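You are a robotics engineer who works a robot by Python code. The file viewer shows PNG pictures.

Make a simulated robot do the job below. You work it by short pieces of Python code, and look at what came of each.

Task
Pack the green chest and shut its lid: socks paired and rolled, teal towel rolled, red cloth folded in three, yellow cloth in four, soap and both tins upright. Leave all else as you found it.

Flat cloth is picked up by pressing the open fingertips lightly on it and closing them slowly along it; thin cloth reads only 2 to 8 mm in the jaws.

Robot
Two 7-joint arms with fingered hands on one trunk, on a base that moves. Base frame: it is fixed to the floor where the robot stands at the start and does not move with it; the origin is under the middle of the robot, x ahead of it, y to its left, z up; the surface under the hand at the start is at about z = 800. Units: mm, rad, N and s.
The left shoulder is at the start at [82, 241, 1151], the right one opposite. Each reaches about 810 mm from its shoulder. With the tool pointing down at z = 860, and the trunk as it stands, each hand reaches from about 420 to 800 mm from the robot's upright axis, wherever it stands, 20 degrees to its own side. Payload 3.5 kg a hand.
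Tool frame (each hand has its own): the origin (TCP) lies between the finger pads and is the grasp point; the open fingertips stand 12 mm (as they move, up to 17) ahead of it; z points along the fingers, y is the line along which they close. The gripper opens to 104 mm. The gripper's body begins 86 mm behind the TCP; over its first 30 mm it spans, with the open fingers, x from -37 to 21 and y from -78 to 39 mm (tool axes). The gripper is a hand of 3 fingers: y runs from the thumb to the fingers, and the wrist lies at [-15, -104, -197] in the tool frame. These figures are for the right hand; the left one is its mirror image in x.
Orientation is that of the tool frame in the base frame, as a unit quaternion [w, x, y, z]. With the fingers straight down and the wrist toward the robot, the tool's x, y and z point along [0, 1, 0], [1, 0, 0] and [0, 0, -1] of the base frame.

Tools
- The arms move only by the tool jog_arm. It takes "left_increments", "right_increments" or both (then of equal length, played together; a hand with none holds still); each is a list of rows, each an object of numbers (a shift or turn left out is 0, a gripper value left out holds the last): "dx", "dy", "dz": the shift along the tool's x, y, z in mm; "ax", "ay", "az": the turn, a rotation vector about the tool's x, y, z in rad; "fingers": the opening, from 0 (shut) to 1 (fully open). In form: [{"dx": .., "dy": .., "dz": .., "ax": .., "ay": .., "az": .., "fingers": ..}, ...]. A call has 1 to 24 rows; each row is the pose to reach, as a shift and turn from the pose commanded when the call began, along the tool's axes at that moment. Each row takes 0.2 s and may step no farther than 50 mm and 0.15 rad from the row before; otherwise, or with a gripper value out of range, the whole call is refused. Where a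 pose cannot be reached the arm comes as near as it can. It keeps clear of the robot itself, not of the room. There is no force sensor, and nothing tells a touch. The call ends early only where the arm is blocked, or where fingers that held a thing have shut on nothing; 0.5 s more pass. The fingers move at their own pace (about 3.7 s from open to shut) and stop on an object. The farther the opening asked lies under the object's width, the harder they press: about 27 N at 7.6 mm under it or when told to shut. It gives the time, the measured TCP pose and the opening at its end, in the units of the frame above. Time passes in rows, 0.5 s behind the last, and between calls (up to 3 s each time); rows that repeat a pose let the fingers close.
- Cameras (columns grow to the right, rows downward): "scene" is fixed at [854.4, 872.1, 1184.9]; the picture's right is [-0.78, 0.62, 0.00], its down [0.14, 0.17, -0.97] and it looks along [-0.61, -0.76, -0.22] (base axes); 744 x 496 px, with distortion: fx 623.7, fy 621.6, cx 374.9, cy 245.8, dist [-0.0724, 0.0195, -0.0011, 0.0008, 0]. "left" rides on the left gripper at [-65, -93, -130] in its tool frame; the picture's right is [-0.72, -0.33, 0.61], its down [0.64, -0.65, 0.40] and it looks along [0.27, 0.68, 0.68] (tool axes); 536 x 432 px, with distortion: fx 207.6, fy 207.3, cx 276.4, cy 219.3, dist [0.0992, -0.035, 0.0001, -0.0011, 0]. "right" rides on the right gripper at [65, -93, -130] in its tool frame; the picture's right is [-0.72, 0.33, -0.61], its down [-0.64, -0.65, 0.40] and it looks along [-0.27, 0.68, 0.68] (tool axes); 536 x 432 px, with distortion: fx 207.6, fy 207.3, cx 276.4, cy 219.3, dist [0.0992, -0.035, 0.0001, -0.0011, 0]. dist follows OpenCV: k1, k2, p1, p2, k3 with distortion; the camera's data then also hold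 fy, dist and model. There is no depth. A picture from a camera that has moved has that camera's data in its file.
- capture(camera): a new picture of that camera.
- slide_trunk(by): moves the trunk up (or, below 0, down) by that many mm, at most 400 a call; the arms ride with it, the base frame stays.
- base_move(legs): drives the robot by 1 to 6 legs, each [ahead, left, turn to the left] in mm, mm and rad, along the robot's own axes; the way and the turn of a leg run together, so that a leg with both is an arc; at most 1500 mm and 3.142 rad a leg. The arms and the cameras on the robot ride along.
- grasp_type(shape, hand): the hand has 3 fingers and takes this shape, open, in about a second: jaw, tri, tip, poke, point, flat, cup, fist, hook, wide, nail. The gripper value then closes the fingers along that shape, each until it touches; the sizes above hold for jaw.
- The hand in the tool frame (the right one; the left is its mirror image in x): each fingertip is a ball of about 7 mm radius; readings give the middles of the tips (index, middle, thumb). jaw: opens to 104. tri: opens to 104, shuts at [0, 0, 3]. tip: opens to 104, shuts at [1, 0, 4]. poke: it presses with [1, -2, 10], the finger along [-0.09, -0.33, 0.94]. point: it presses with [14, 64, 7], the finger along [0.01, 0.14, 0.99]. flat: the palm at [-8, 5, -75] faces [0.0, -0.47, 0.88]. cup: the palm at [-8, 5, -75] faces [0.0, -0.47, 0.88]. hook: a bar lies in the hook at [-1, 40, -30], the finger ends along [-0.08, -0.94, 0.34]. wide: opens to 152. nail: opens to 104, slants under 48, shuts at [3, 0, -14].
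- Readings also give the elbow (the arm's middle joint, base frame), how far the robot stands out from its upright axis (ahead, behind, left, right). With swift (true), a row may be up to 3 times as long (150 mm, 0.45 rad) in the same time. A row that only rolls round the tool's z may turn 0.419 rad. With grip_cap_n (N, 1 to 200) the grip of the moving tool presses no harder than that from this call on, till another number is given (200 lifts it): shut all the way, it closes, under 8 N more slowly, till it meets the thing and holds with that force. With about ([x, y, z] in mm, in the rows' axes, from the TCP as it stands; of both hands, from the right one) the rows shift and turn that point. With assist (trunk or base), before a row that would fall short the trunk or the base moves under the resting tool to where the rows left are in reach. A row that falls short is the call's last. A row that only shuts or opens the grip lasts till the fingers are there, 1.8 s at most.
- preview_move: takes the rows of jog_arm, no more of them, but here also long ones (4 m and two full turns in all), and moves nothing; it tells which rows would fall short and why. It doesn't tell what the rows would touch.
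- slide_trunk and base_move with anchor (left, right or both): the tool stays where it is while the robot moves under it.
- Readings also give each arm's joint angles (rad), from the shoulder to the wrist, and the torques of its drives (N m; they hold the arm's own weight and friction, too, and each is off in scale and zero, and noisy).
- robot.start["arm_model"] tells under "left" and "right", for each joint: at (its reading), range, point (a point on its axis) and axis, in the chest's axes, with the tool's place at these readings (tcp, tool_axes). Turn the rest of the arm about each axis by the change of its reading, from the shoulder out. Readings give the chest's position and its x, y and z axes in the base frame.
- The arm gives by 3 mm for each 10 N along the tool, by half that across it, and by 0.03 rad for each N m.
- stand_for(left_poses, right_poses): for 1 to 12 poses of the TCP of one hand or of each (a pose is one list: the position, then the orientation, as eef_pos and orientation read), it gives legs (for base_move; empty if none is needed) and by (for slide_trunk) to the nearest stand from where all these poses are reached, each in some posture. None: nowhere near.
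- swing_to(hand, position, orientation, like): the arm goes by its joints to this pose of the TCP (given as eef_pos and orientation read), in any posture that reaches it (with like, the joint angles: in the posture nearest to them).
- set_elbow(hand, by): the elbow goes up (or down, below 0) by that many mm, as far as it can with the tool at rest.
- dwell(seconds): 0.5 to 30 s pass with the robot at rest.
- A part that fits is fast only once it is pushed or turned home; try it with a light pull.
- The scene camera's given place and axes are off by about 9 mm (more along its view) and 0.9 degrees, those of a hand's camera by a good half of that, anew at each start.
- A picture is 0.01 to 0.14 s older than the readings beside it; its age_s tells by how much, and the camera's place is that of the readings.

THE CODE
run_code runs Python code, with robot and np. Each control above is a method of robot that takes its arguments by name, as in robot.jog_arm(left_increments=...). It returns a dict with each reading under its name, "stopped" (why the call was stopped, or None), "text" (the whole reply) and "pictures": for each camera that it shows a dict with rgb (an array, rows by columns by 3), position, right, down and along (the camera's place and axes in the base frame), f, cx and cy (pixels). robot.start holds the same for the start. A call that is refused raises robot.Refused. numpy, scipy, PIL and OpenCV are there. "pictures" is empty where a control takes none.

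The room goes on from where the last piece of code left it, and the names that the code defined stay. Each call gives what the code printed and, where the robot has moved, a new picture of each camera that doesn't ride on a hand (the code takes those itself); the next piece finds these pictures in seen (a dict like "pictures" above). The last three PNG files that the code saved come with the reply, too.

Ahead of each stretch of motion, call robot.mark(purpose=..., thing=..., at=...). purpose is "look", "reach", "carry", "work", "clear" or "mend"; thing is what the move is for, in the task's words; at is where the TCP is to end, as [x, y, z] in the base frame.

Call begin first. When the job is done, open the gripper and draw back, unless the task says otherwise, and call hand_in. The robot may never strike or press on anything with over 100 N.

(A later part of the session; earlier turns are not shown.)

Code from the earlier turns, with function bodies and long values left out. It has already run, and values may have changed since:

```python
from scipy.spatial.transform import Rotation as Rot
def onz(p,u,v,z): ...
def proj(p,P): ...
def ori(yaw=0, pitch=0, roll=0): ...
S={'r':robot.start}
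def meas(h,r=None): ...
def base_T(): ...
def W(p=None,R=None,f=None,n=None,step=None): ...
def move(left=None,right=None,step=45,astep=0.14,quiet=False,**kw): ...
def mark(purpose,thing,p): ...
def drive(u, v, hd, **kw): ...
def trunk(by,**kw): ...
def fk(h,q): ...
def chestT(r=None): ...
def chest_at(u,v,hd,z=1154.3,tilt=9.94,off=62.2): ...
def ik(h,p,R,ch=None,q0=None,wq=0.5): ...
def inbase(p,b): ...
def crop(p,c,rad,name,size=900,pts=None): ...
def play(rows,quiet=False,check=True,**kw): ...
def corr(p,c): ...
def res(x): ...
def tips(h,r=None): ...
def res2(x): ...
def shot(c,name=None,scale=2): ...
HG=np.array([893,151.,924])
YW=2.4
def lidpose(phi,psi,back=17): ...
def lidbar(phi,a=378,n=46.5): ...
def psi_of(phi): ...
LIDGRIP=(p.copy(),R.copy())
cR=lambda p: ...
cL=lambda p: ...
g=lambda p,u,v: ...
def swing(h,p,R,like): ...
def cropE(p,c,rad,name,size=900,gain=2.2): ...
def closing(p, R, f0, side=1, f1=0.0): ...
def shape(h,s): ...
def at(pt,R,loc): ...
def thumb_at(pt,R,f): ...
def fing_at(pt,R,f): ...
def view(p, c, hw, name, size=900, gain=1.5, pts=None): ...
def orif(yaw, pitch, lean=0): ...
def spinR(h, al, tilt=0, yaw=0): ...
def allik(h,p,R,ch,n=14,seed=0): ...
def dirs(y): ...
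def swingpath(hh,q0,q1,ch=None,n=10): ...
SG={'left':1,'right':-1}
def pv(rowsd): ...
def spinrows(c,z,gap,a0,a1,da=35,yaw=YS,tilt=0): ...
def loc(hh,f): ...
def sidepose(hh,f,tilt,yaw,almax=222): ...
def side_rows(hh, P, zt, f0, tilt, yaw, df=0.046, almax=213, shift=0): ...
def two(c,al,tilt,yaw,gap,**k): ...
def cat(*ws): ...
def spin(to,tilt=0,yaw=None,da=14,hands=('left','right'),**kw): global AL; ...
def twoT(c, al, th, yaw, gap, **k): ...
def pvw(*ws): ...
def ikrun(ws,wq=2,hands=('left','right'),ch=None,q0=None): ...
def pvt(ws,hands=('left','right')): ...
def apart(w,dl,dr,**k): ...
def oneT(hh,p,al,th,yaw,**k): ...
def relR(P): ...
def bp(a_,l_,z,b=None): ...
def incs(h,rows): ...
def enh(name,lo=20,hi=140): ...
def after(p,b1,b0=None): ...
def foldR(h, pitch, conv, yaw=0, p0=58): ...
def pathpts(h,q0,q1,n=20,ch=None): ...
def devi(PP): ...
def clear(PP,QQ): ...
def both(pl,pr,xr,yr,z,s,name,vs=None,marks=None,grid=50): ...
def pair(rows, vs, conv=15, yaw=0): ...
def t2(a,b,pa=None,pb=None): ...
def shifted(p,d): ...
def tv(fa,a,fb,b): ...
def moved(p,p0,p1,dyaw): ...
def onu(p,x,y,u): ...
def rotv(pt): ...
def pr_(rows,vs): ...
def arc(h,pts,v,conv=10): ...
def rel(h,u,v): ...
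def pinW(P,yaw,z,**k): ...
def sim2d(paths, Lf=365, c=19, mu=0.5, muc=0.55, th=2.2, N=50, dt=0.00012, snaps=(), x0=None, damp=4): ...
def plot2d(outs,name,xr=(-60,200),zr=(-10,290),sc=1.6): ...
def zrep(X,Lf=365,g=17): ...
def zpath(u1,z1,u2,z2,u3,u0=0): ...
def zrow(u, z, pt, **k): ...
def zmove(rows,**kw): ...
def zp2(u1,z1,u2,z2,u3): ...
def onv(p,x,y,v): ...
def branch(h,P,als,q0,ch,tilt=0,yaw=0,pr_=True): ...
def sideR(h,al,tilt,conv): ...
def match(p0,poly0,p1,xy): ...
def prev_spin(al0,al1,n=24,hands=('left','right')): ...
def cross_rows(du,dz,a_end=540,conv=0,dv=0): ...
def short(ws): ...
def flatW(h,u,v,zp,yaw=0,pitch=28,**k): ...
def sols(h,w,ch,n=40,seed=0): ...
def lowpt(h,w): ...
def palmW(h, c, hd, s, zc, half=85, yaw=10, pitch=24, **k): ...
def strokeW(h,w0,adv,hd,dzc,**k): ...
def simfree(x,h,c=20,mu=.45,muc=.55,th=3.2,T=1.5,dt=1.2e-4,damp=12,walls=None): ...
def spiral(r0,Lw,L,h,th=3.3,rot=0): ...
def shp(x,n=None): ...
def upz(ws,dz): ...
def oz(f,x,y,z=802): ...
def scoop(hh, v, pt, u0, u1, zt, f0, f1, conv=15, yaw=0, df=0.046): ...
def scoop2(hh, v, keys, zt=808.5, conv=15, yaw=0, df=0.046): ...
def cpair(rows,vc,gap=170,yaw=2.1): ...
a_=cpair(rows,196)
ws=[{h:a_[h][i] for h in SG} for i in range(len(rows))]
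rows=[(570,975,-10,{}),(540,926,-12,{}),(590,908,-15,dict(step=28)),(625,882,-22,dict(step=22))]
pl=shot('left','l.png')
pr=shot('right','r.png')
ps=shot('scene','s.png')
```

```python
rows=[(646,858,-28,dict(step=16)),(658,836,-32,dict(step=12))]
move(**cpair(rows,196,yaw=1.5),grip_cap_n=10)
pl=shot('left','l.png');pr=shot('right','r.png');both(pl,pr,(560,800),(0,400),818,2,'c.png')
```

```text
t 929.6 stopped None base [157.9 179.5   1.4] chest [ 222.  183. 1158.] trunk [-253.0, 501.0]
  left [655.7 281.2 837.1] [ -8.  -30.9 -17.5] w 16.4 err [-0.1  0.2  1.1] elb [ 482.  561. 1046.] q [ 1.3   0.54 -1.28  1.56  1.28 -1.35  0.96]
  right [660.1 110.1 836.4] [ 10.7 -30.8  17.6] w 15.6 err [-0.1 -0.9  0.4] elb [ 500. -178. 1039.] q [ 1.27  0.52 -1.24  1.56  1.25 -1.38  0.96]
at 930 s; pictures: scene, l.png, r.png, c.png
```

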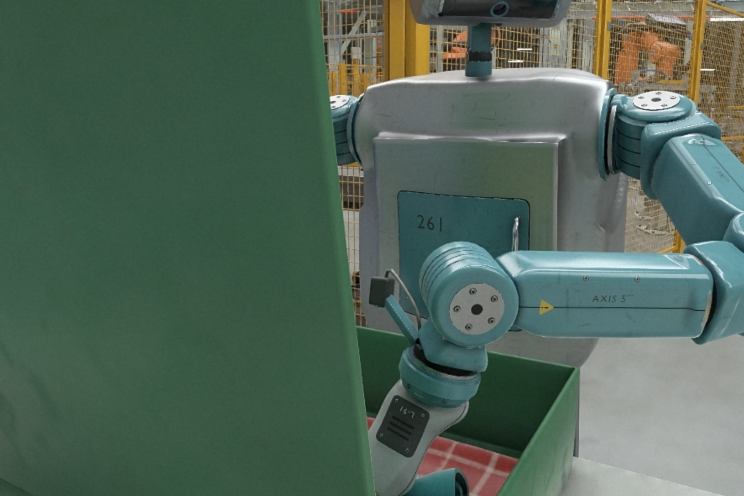

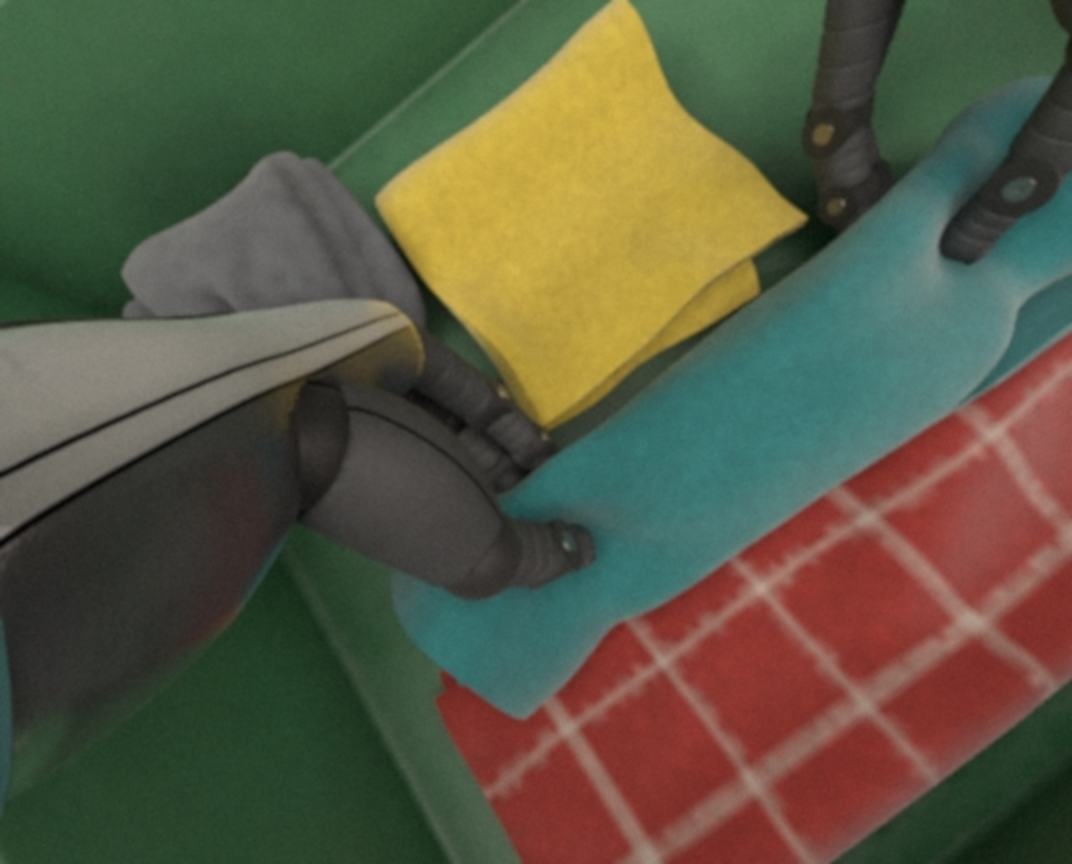

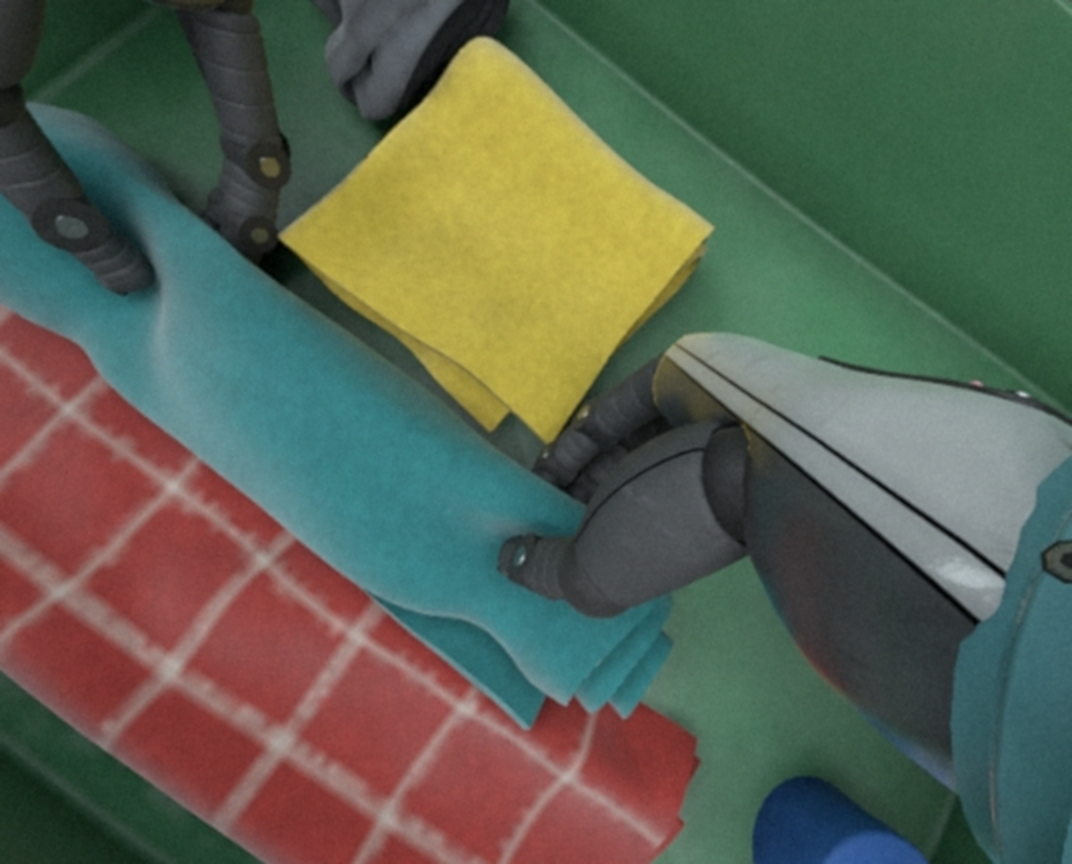

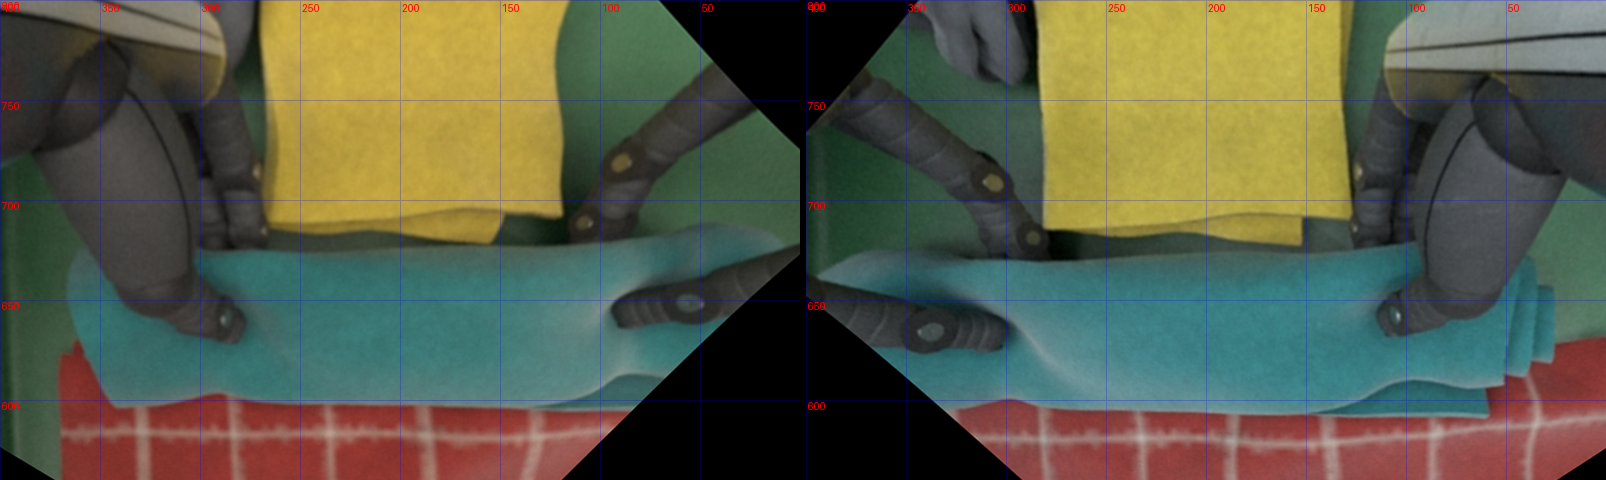

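```python
mark('clear','teal towel',[630,196,1010])
def fingrow(hh,v,f,pt,uf,zf,**k):
    R=foldR(hh,pt,15,1.5);i_,m_,t_=loc(hh,f);a,b=R@i_,R@m_
    return W(np.array([uf-(a[0]+b[0])/2,v,zf-min(a[2],b[2])]),R,f=f,**k)
a_={}
for hh,v,du in(('left',281,-2),('right',111,2)):
    print(tips(hh))
    a_[hh]=[fingrow(hh,v,0.0,-32,666+du,826,n=1),fingrow(hh,v,0.28,-32,681+du,826,n=3),fingrow(hh,v+SG[hh]*4,0.45,-30,692+du,831,n=3),fingrow(hh,v+SG[hh]*6,0.55,-26,699+du,862,n=2),W([645+du,v+SG[hh]*8,960],foldR(hh,-15,15,1.5))]
    print([w['p'].round().tolist() for w in a_[hh]])
    a_[hh]=a_[hh][1:]
move(**a_,grip_cap_n=10)
pl=shot('left','l.png');pr=shot('right','r.png');both(pl,pr,(460,900),(-150,420),818,1.4,'c.png')
```

```text
[[666.51966975 272.18571254 828.0435881 ]
 [666.94746051 288.94516755 822.92522285]
 [638.95314086 282.06801895 843.62070289]]
Traceback (most recent call last):
  File "code377", line 9, in <module>
    print([w['p'].round().tolist() for w in a_[hh]])
           ^^^^^^^^^^^^
AttributeError: 'list' object has no attribute 'round'. Did you mean: 'count'?
at 930 s; pictures: none, as the robot has not moved
```

```python
a_={}
for hh,v,du in(('left',281,-2),('right',111,2)):
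    a_[hh]=[fingrow(hh,v,0.28,-32,680+du,825,n=3),fingrow(hh,v+SG[hh]*4,0.45,-30,692+du,831,n=3),fingrow(hh,v+SG[hh]*6,0.55,-26,699+du,862,n=2),W([645+du,v+SG[hh]*8,960],foldR(hh,-15,15,1.5))]
    print([np.round(w['p']).tolist() for w in a_[hh]])
move(**a_,grip_cap_n=10)
pl=shot('left','l.png');pr=shot('right','r.png');both(pl,pr,(460,900),(-150,420),818,1.4,'c.png')
```

```text
[[662.0, 281.0, 842.0], [666.0, 285.0, 852.0], [667.0, 287.0, 883.0], [643, 289, 960]]
[[666.0, 111.0, 842.0], [670.0, 107.0, 852.0], [671.0, 105.0, 883.0], [647, 103, 960]]
t 932.3 stopped None base [157.9 179.5   1.4] chest [ 222.  183. 1160.] trunk [-253.0, 501.0]
  left [643.5 289.7 960.5] [ -6.7 -13.8 -14.8] w 55.8 err [0.5 0.7 0.5] elb [ 472.  603. 1099.] q [ 1.46  0.7  -1.2   1.99  1.18 -1.45  1.19]
  right [647.4 102.3 959.5] [  9.3 -14.   14.6] w 55.4 err [ 0.4 -0.7 -0.5] elb [ 496. -218. 1090.] q [ 1.43  0.67 -1.16  1.99  1.16 -1.48  1.19]
at 932 s; pictures: scene, l.png, r.png, c.png
```

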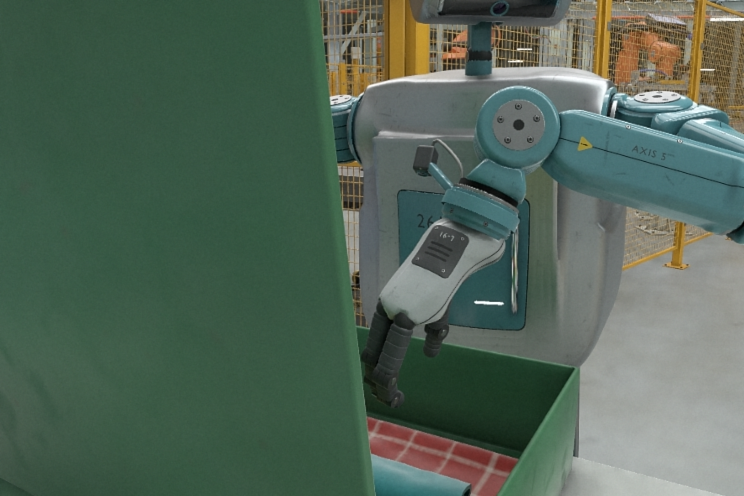

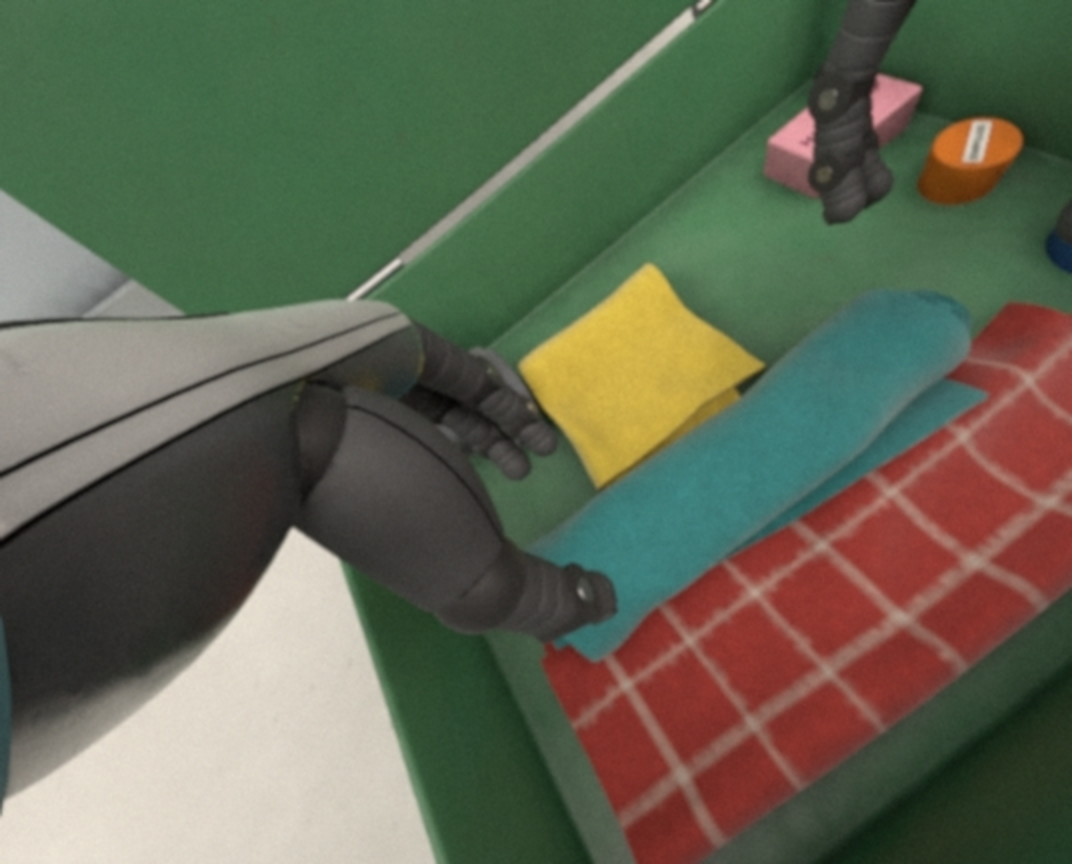

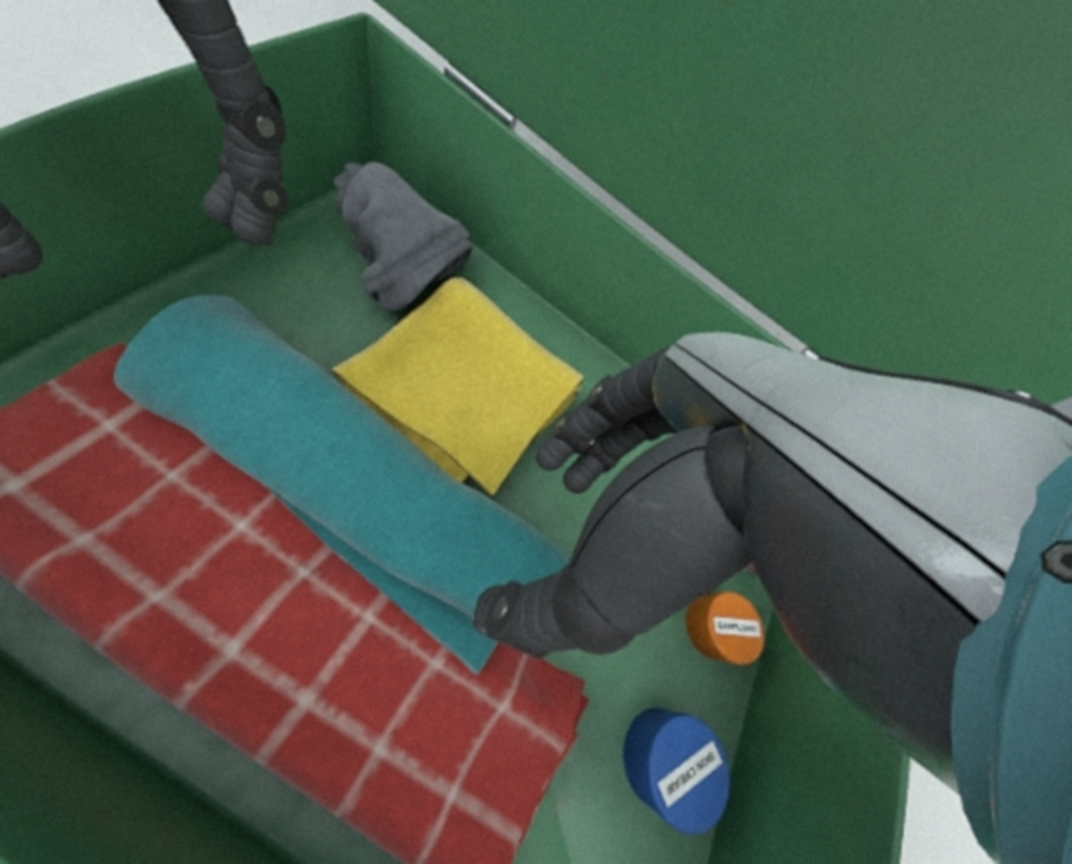

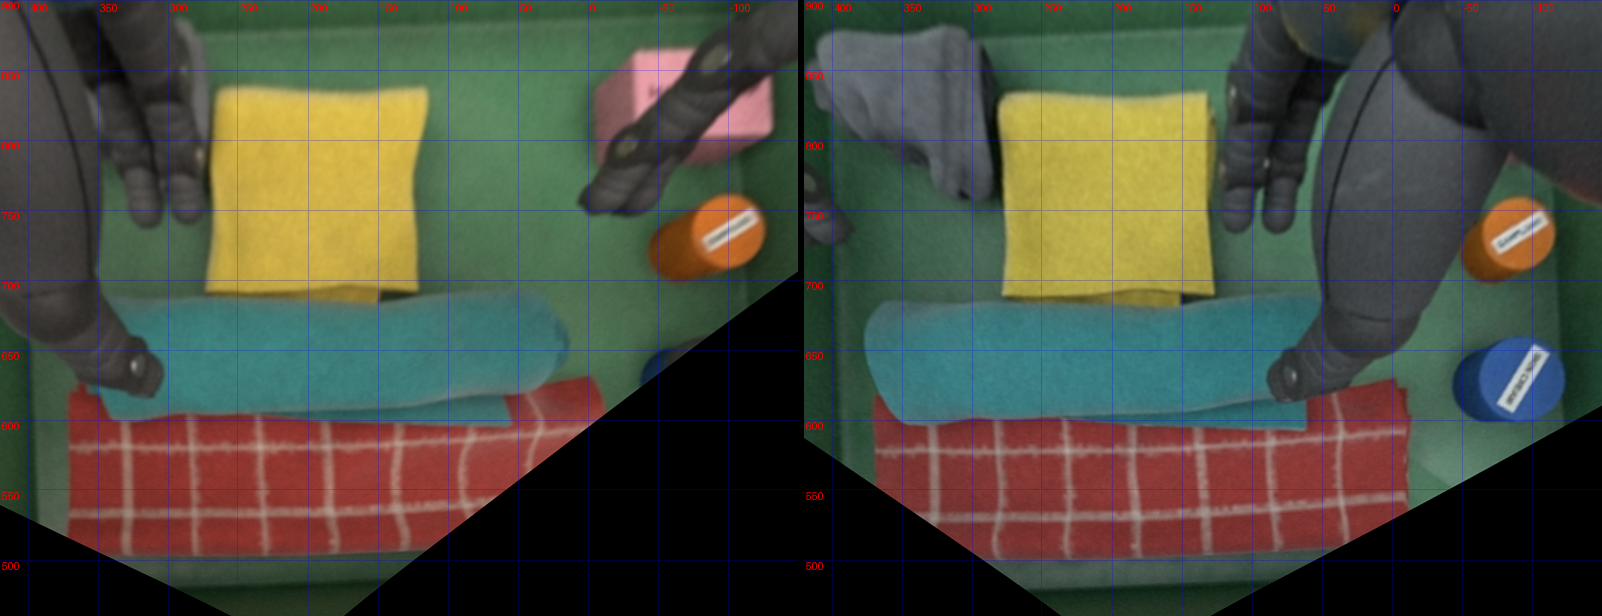

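```python
fa=view(pr,[820,330,830],90,'a.png',gain=1.8);fb=view(pl,[700,0,830],200,'b.png',gain=1.5)
print(LIDGRIP)
```

```text
(array([1002.58689307,  158.59129579, 1275.05678076]), array([[-0.04187565,  0.94181463, -0.33351405],
       [ 0.99912283,  0.03947373, -0.01397838],
       [ 0.        , -0.33380686, -0.94264149]]))
at 932 s; pictures: a.png, b.png
```

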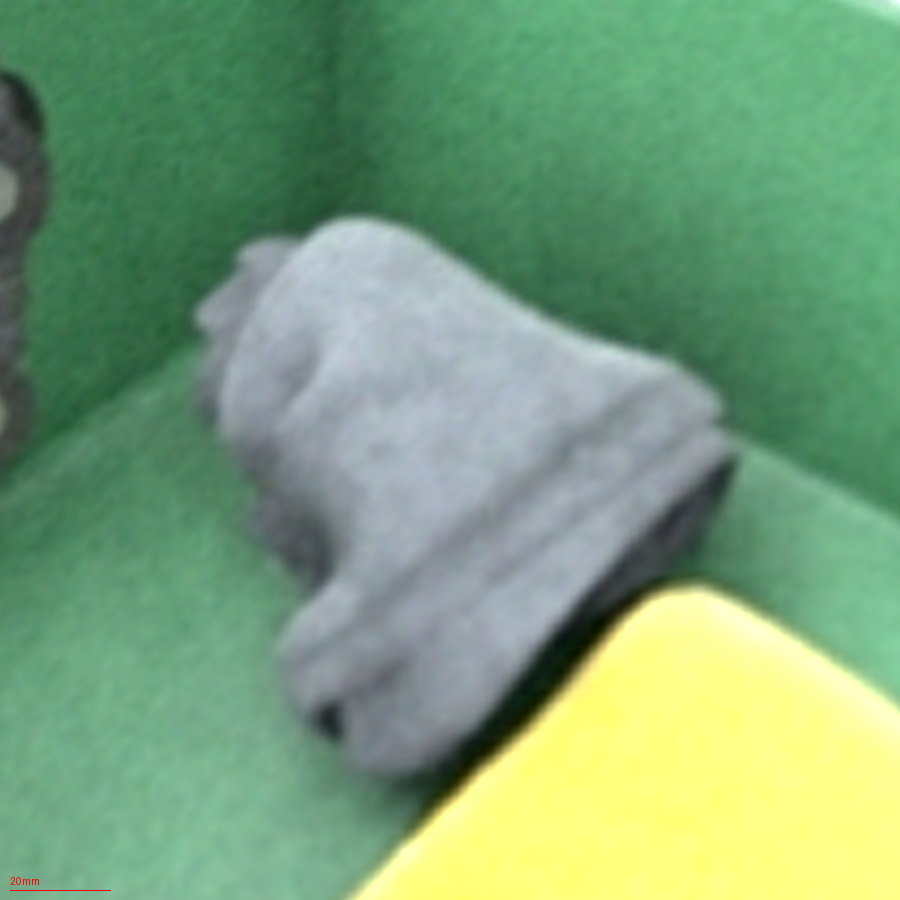

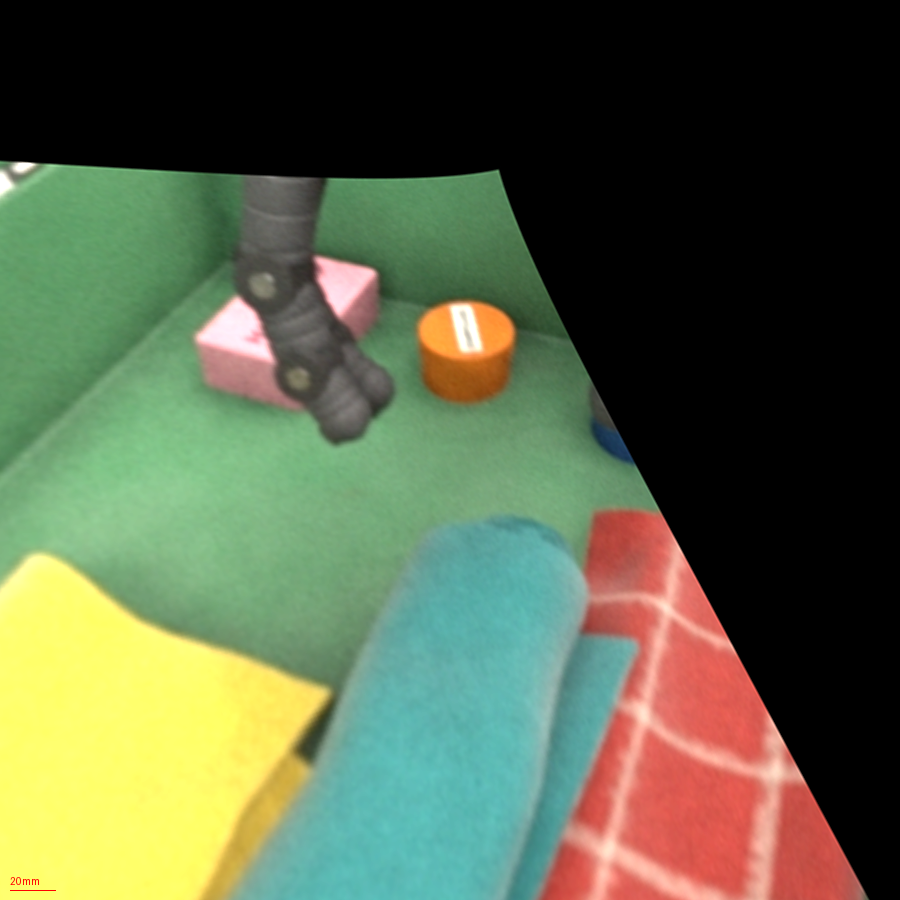

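```python
mark('reach','lid',[1010,159,1372])
trunk(250)
b=base_T();print(b)
for h in SG:
    p,R=meas(h);rel=Rot.from_euler('z',-b[2],degrees=True).apply(p-[b[0],b[1],0]);print(h,rel.round(),(Rot.from_euler('z',-46.4,degrees=True).apply(rel)+[235,-6.5,0]).round())
print({k:v for k,v in S['r'].items() if 'stand' in k or 'out' in k})
```

```text
t 936.0 stopped None base [158.  179.6   1.4] chest [ 169.  181. 1409.] trunk [-503.0, 251.0]
  left [ 644.   289.1 1209.6] [ -6.8 -14.1 -14.9] w 55.8 err [0. 0. 0.] elb [ 433.  558. 1305.] q [ 1.14  0.52 -0.92  1.74  1.05 -1.58  0.94]
  right [ 647.   102.4 1208.9] [  9.5 -14.1  14.7] w 55.4 err [0. 0. 0.] elb [ 453. -177. 1301.] q [ 1.13  0.5  -0.9   1.75  1.03 -1.61  0.95]
[157.97851877 179.60478169   1.39943842]
left [ 489.   98. 1210.] [ 643. -293. 1210.]
right [ 487.  -89. 1209.] [ 506. -421. 1209.]
{'stands out': [560.0, 240.0, 450.0, 440.0]}
at 936 s; pictures: scene
```

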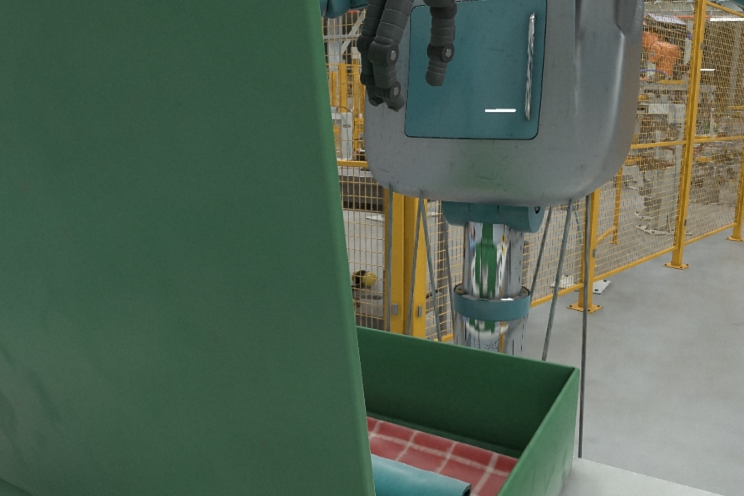

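```python
drive(232,-6.5,-46.4)
QL=[-0.74,2.0,0.52,0.85,1.87,-1.29,0.4]
pG,RG=LIDGRIP
P1=(np.array([1010,159,1372.]),ori(YW,-3,0));P2=(np.array([1018,159,1345.]),ori(YW,-9,0));P3=(pG-ori(YW,-17,0)[:,2]*32,ori(YW,-17,0))
for P in (P1,P2,P3,(pG,RG)):
    q,e,pts=ik('left',*P,None,QL);print(P[0].round(),q.round(2),round(e,1),'elb',pts[3].round(),'wr',pts[5].round())
print(lidbar(100.5),lidpose(100.5,81,15)[0])
```

```text
t 938.7 stopped None base [234.2  -5.8 -47. ] chest [ 241.  -10. 1409.] trunk [-503.0, 251.0]
  left [ 636.8 -292.9 1210.5] [-55.3 -13.9 -14.8] w 55.8 err [0. 0. 0.] elb [ 698.   43. 1305.] q [ 1.14  0.52 -0.92  1.74  1.05 -1.58  0.94]
  right [ 499.1 -419.5 1209.8] [-38.9 -14.   14.7] w 55.4 err [0. 0. 0.] elb [ 160. -461. 1301.] q [ 1.13  0.5  -0.9   1.75  1.03 -1.61  0.95]
[1010.  159. 1372.] [-0.3   1.87  0.5   1.18  1.44 -1.34  0.62] 0.0 elb [ 676.  293. 1498.] wr [ 915.  170. 1574.]
[1018.  159. 1345.] [-0.47  1.96  0.48  1.    1.65 -1.28  0.51] 0.0 elb [ 687.  267. 1508.] wr [ 945.  171. 1556.]
[1012.  159. 1306.] [-0.67  2.    0.51  0.85  1.83 -1.3   0.41] 0.0 elb [ 700.  244. 1499.] wr [ 969.  172. 1525.]
[1003.  159. 1275.] [-0.7   1.97  0.5   0.9   1.83 -1.28  0.44] 0.0 elb [ 701.  250. 1489.] wr [ 969.  172. 1496.]
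[1007.50585257  155.79921716 1287.19640312] [1002.58689307  153.59129579 1273.05678076]
at 939 s; pictures: scene
```

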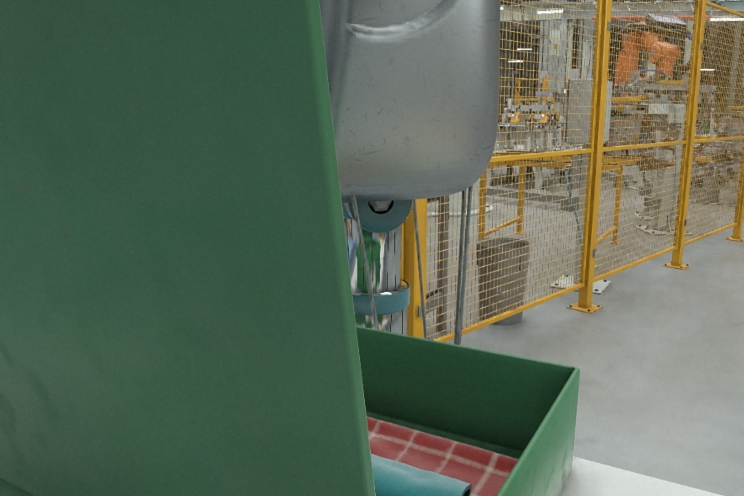

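```python
def lid_clear(P,phi=100.5):
    # signed distance of points to the lid slab (0..415 along, -6..+8 thick, width +-270)
    Rl=Rot.from_euler('z',YW,degrees=True).as_matrix()@Rot.from_euler('y',phi,degrees=True).as_matrix()
    x=(np.array(P)-HG)@Rl;lo=np.array([-420,-295,-8]);hi=np.array([0,275,10])
    return np.linalg.norm(np.maximum(0,np.maximum(lo-x,x-hi)),axis=-1)
print(HG,YW)
q0=S['r']['left_joint angles']
for P in ([930,155,1395],[970,158,1390],[1000,159,1380]):
    q,e,pts=ik('left',P,ori(YW,0,0),None,[-0.2,1.8,0.45,1.4,1.3,-1.35,0.7]);PP=pathpts('left',q0,q,40)
    print(P,q.round(2),round(e,1),'dev',devi(PP).round(),'clear',lid_clear(PP).min(0).round());print(PP[::8,0].round().tolist())
```

```text
[893. 151. 924.] 2.4
[930, 155, 1395] [ 0.01  1.59  0.63  1.65  1.12 -1.76  0.75] 0.0 dev 129.0 clear [ 33. 137.   0.  93.  33. 141. 193. 243.]
[[637.0, -293.0, 1210.0], [742.0, -210.0, 1192.0], [830.0, -95.0, 1190.0], [890.0, 25.0, 1223.0], [922.0, 117.0, 1296.0], [930.0, 155.0, 1395.0]]
[970, 158, 1390] [-0.03  1.72  0.49  1.46  1.22 -1.54  0.71] 0.0 dev 148.0 clear [  0. 102.   0.  57.   2. 109. 180. 242.]
[[637.0, -293.0, 1210.0], [750.0, -204.0, 1178.0], [845.0, -80.0, 1167.0], [911.0, 46.0, 1201.0], [951.0, 136.0, 1282.0], [970.0, 158.0, 1390.0]]
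[1000, 159, 1380] [-0.17  1.81  0.47  1.31  1.33 -1.38  0.67] 0.0 dev 168.0 clear [  0.  73.   0.  29.   0.  82. 172. 243.]
[[637.0, -293.0, 1210.0], [755.0, -197.0, 1162.0], [854.0, -61.0, 1142.0], [924.0, 74.0, 1177.0], [972.0, 160.0, 1267.0], [1000.0, 159.0, 1380.0]]
at 939 s; pictures: none, as the robot has not moved
```

```python
wl=[W([720,-170,1330],ori(-38,-5,-8),f=0.4),W([810,0,1400],ori(-15,0,-3),f=0.22),W([880,120,1405],ori(0,0,0))]
wl2=[W([960,155,1392],ori(YW,-1,0)),W(*P1)]
print(pvt([{'left':w} for w in wl+wl2],hands=('left',)))
ikrun([{'left':w} for w in wl+wl2+[W(*P2),W(*P3),W(pG,RG)]],hands=('left',))
```

```text
every row is in reach
left [ 1.29  0.86 -0.73  2.03  1.15 -1.86  1.09] 0.0 elb [ 730.  136. 1366.] wr [ 677.  -83. 1532.] cam [ 628. -157. 1475.]
left [ 1.37  1.29 -0.6   2.04  1.22 -1.99  1.04] 0.0 elb [ 708.  260. 1410.] wr [ 716.   52. 1596.] cam [ 705.  -32. 1533.]
left [ 1.34  1.54 -0.62  1.85  1.15 -1.9   0.88] 0.0 elb [ 670.  324. 1425.] wr [ 776.  135. 1602.] cam [ 787.   55. 1535.]
left [ 1.36  1.46 -0.65  1.49  1.   -1.78  0.63] 0.0 elb [ 686.  302. 1418.] wr [ 858.  166. 1591.] cam [ 872.   86. 1524.]
left [ 1.44  1.31 -0.69  1.18  0.88 -1.7   0.46] 0.0 elb [ 706.  266. 1415.] wr [ 915.  170. 1574.] cam [ 927.   90. 1507.]
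left [ 1.47  1.24 -0.71  1.    0.87 -1.7   0.38] 0.0 elb [ 715.  244. 1415.] wr [ 945.  171. 1556.] cam [ 949.   91. 1488.]
left [ 1.45  1.19 -0.73  0.85  0.89 -1.71  0.32] 0.0 elb [ 720.  229. 1411.] wr [ 969.  172. 1525.] cam [ 964.   92. 1457.]
left [ 1.34  1.22 -0.72  0.9   0.98 -1.69  0.37] 0.0 elb [ 716.  240. 1398.] wr [ 969.  172. 1496.] cam [ 961.   92. 1429.]
at 939 s; pictures: scene
```

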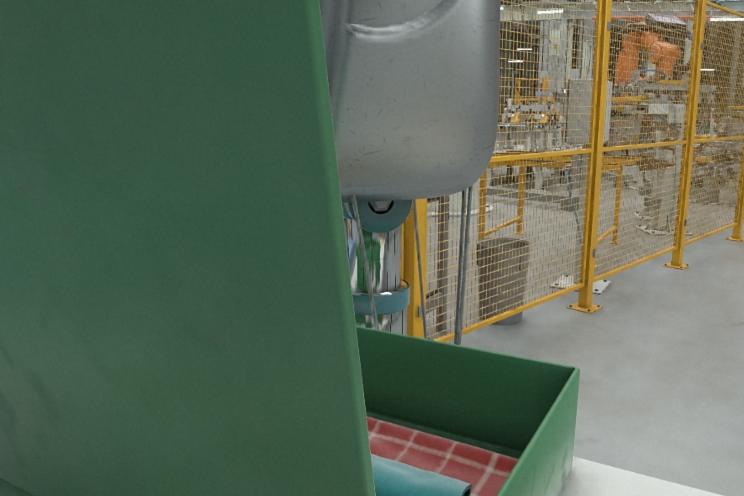

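```python
OFF=np.array([0,5,2.])
def lp(phi,psi,back=15,off=OFF):
    p,R=lidpose(phi,psi,back);return p+off,R
q=np.array([1.34,1.22,-0.72,0.9,0.98,-1.69,0.37])
def rep(q,e,pts,phi):
    seg=np.array([pts[3]+(pts[5]-pts[3])*t for t in np.linspace(0,1,6)])
    print(phi,q.round(2),round(e,1),'elb',pts[3].round(),'wr',pts[5].round(),'arm-lid',lid_clear(seg,phi).min().round())
for phi,psi in [(100.5,81),(95,81),(90,79),(83,75),(76,72)]:
    q,e,pts=ik('left',*lp(phi,psi),None,q,wq=2);rep(q,e,pts,phi)
b0=base_T();b1=np.array([72.5,24.4,-34.6])
for t in (.33,.66,1):
    ch=chest_at(*(b0+(b1-b0)*t),1409,1.3,9);q,e,pts=ik('left',*lp(76,72),ch,q,wq=2);rep(q,e,pts,76)
for phi in (68,60,50,40,30,20,10,0):
    q,e,pts=ik('left',*lp(phi,psi_of(phi)),ch,q,wq=2);rep(q,e,pts,phi)
```

```text
100.5 [ 1.34  1.22 -0.72  0.9   0.98 -1.69  0.37] 0.0 elb [ 716.  240. 1399.] wr [ 969.  172. 1496.] arm-lid 144.0
95 [ 1.18  1.46 -0.77  1.32  1.18 -1.61  0.62] 0.0 elb [ 687.  302. 1406.] wr [ 915.  170. 1501.] arm-lid 147.0
90 [ 1.14  1.61 -0.83  1.57  1.26 -1.54  0.78] 0.0 elb [ 662.  335. 1422.] wr [ 871.  168. 1503.] arm-lid 152.0
83 [ 1.15  1.78 -0.9   1.85  1.31 -1.48  0.95] 0.0 elb [ 629.  366. 1441.] wr [ 815.  166. 1502.] arm-lid 159.0
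76 [ 1.19  1.93 -0.97  2.11  1.29 -1.42  1.11] 0.0 elb [ 595.  390. 1456.] wr [ 755.  163. 1493.] arm-lid 165.0
76 [ 1.21  1.62 -0.92  1.84  1.17 -1.51  0.98] 0.0 elb [ 583.  372. 1421.] wr [ 755.  163. 1493.] arm-lid 161.0
76 [ 1.33  1.3  -0.95  1.51  1.04 -1.54  0.81] 0.0 elb [ 560.  340. 1398.] wr [ 755.  163. 1493.] arm-lid 159.0
76 [ 1.48  0.97 -1.01  1.05  0.93 -1.46  0.61] 0.0 elb [ 523.  292. 1402.] wr [ 755.  163. 1493.] arm-lid 163.0
68 [ 1.37  1.15 -1.01  1.45  0.97 -1.52  0.83] 0.0 elb [ 504.  341. 1391.] wr [ 699.  161. 1481.] arm-lid 166.0
60 [ 1.29  1.28 -1.02  1.74  0.99 -1.52  1.02] 0.0 elb [ 483.  376. 1390.] wr [ 645.  159. 1462.] arm-lid 173.0
50 [ 1.2   1.41 -1.07  2.04  0.96 -1.49  1.25] 0.0 elb [ 460.  405. 1393.] wr [ 582.  156. 1428.] arm-lid 183.0
40 [ 1.1   1.48 -1.14  2.27  0.84 -1.46  1.47] 0.0 elb [ 445.  422. 1394.] wr [ 526.  154. 1385.] arm-lid 191.0
30 [ 0.97  1.49 -1.25  2.41  0.62 -1.45  1.68] 0.0 elb [ 442.  424. 1385.] wr [ 478.  152. 1333.] arm-lid 199.0
20 [ 0.82  1.42 -1.38  2.45  0.35 -1.47  1.87] 0.0 elb [ 446.  416. 1362.] wr [ 438.  150. 1275.] arm-lid 207.0
10 [ 0.68  1.3  -1.49  2.37  0.1  -1.48  2.01] 0.0 elb [ 449.  401. 1325.] wr [ 410.  149. 1210.] arm-lid 216.0
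0 [ 0.57  1.17 -1.57  2.2  -0.08 -1.45  2.12] 0.0 elb [ 446.  383. 1286.] wr [ 392.  148. 1143.] arm-lid 224.0
at 939 s; pictures: none, as the robot has not moved
```

```python
mark('reach','lid',[1010,159,1372])
move(left=wl+wl2,grip_cap_n=200)
pl=shot('left','l.png');ps=shot('scene','s.png')
print([proj(pl,lidbar(100.5)+[0,dv,0]).round()*2 for dv in(-50,0,50)])
```

```text
t 942.7 stopped None base [234.2  -6.1 -47. ] chest [ 240.  -11. 1413.] trunk [-503.0, 251.0]
  left [1009.1  158.2 1371.9] [ 2.5 -3.   0.2] w 22.6 err [-0.9 -0.8 -0.1] elb [ 704.  269. 1421.] q [ 1.46  1.33 -0.75  1.19  0.91 -1.68  0.48]
  right [ 498.3 -420.9 1209.4] [-38.9 -14.   14.7] w 55.4 err [-0.8 -1.4 -0.4] elb [ 160. -460. 1303.] q [ 1.12  0.5  -0.91  1.75  1.02 -1.6   0.95]
[array([732., 492.]), array([650., 544.]), array([580., 592.])]
at 943 s; pictures: scene, l.png, s.png
```

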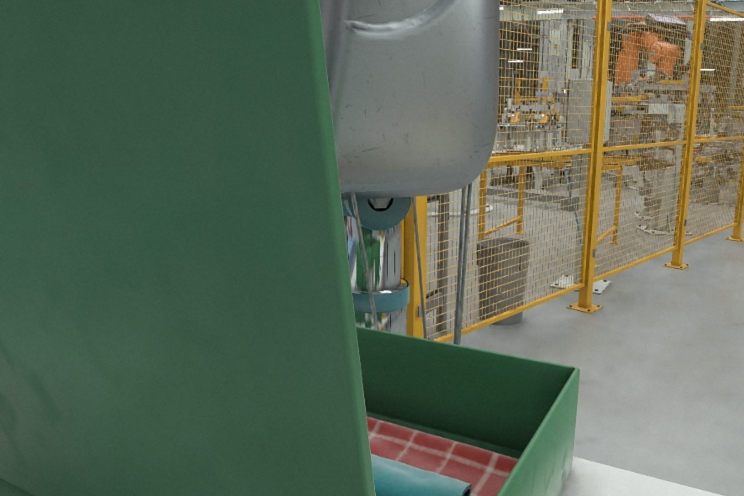

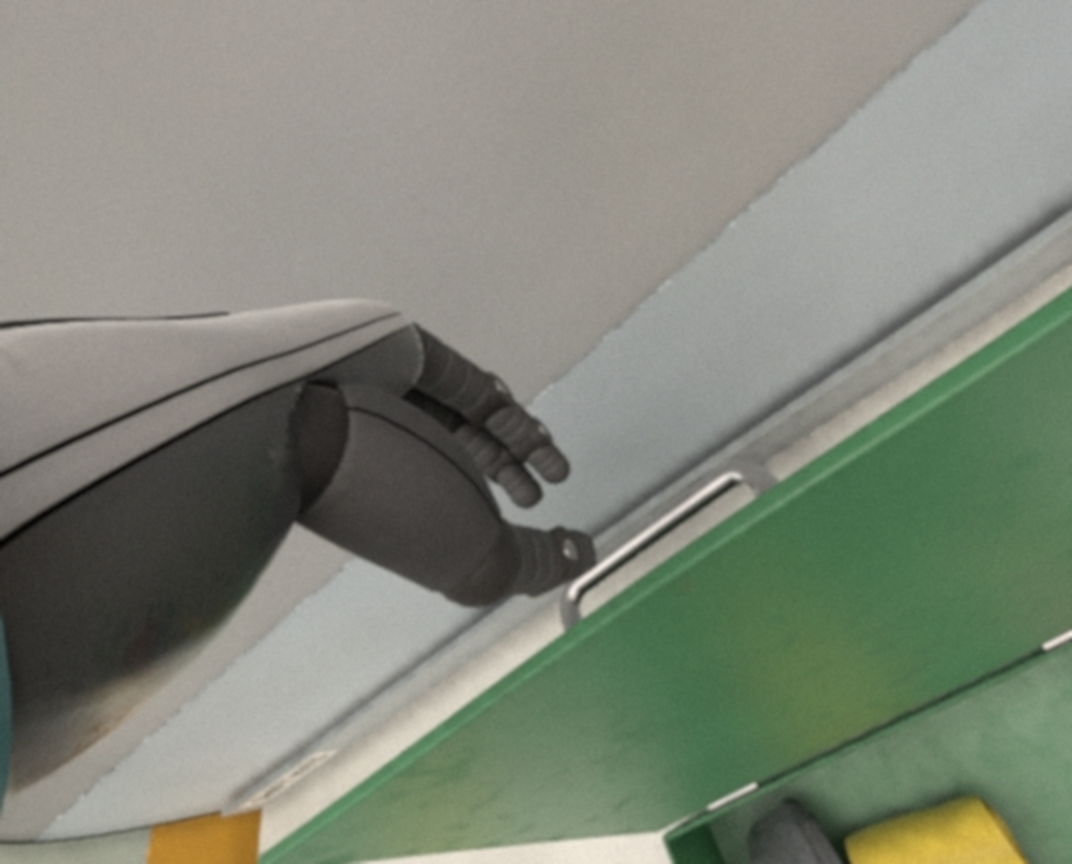

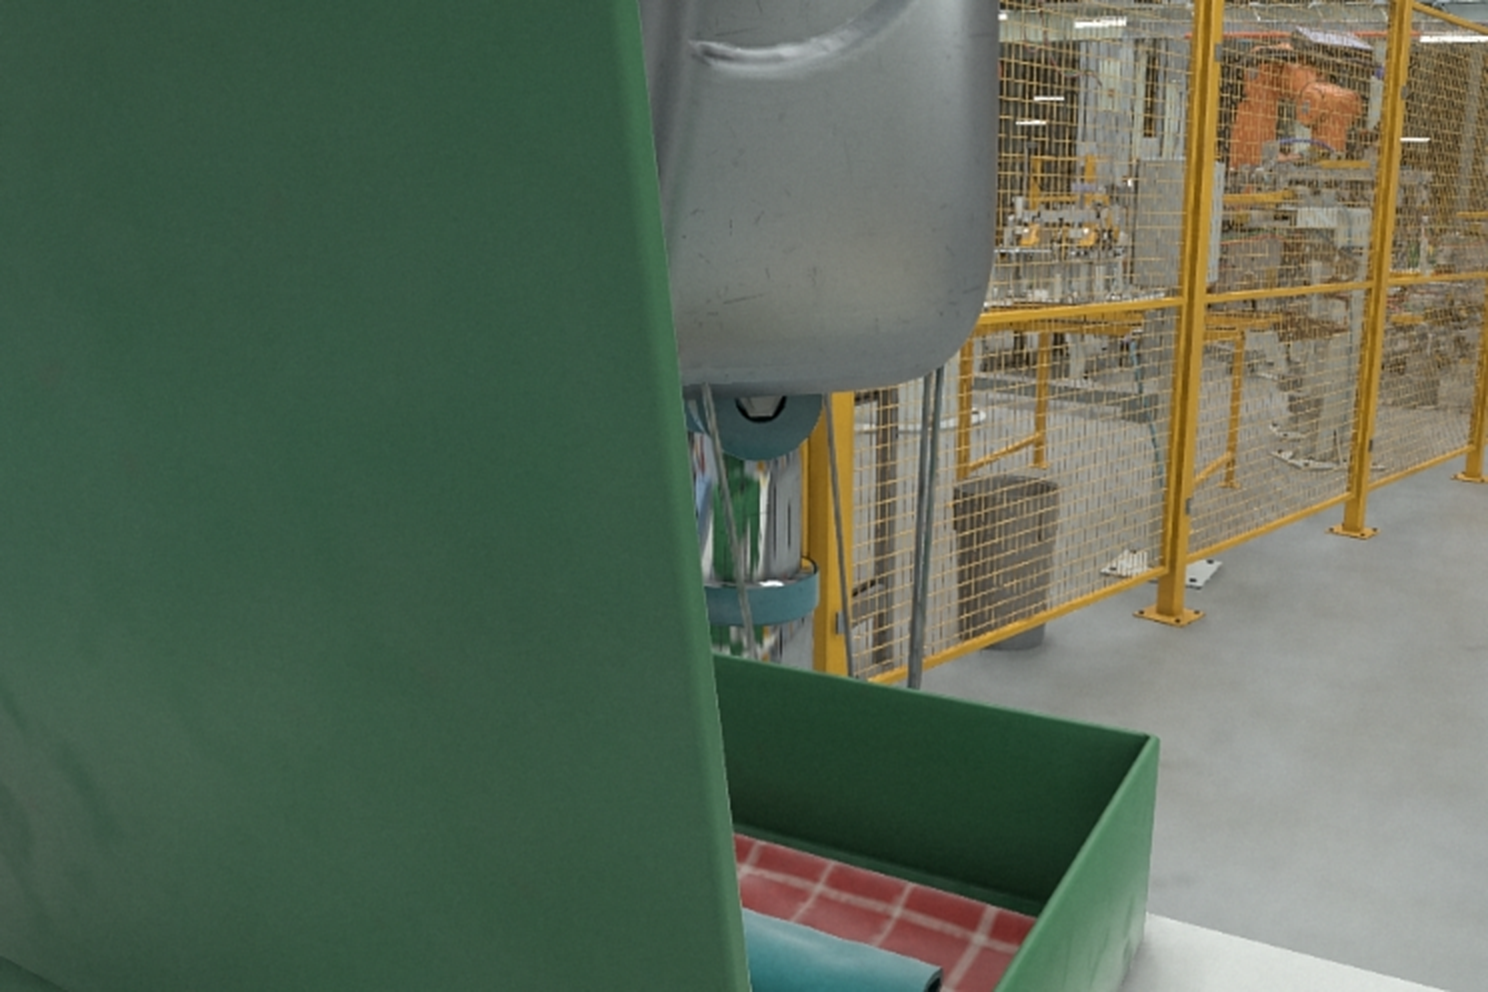

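```python
for x,y in((600,569),(650,533),(715,487),(735,478),(573,597)): print(onz(pl,x/2,y/2,1287).round(1))
print('lid edge',[onz(pl,x/2,y/2,1332).round(1) for x,y in((560,640),(700,545),(900,402))],[lidbar(100.5,415,n).round() for n in(0,8)])
for P in (P2,P3,(pG,RG)): print([(P[0]+P[1]@x).round().tolist() for x in loc('left',0.22)])
```

```text
[1012.1  188.7 1287. ]
[1013.1  152.8 1287. ]
[1014.4  110.9 1287. ]
[1012.6  100.6 1287. ]
[1007.5  211.3 1287. ]
lid edge [array([ 977. ,  199.7, 1332. ]), array([ 978.8,  124.7, 1332. ]), array([ 984.8,   43.3, 1332. ])] [array([ 969.,  154., 1332.]), array([ 976.,  154., 1331.])]
[[1036.0, 154.0, 1338.0], [1035.0, 171.0, 1338.0], [998.0, 158.0, 1345.0]]
[[1029.0, 154.0, 1297.0], [1028.0, 171.0, 1296.0], [993.0, 158.0, 1309.0]]
[[1019.0, 153.0, 1265.0], [1018.0, 170.0, 1265.0], [983.0, 158.0, 1279.0]]
at 943 s; pictures: none, as the robot has not moved
```

```python
mark('reach','lid',list(pG))
d=np.array([3.,0,0])
move(left=[W(P2[0]+d,P2[1],n=2),W(P3[0]+d,P3[1],n=3),W(pG+d,RG,n=3)])
pl=shot('left','a.png')
move(left=[W(pG+d,RG,f=0.0,n=4)])
pl=shot('left','l.png')
```

```text
t 944.8 stopped None base [234.1  -6.1 -47. ] chest [ 240.  -11. 1413.] trunk [-503.0, 251.0]
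  left [1004.9  157.7 1274.3] [  2.5 -19.6   0.2] w 22.6 err [-0.7 -0.9 -0.8] elb [ 716.  236. 1403.] q [ 1.35  1.22 -0.75  0.87  0.98 -1.67  0.36]
  right [ 498.6 -421.  1209.6] [-38.9 -14.   14.7] w 55.4 err [-0.5 -1.5 -0.2] elb [ 160. -460. 1303.] q [ 1.12  0.5  -0.91  1.75  1.02 -1.6   0.95]
t 947.0 stopped None base [234.1  -6.1 -47. ] chest [ 240.  -11. 1413.] trunk [-503.0, 251.0]
  left [1004.6  157.7 1274.1] [  2.7 -19.5   0.2] w 0.0 err [-1.  -0.9 -1. ] elb [ 716.  238. 1403.] q [ 1.34  1.22 -0.75  0.88  0.98 -1.67  0.37]
  right [ 498.4 -421.1 1209.7] [-38.9 -14.   14.7] w 55.4 err [-0.7 -1.7 -0.1] elb [ 160. -460. 1303.] q [ 1.12  0.5  -0.91  1.75  1.02 -1.6   0.95]
at 947 s; pictures: scene, a.png, l.png
```

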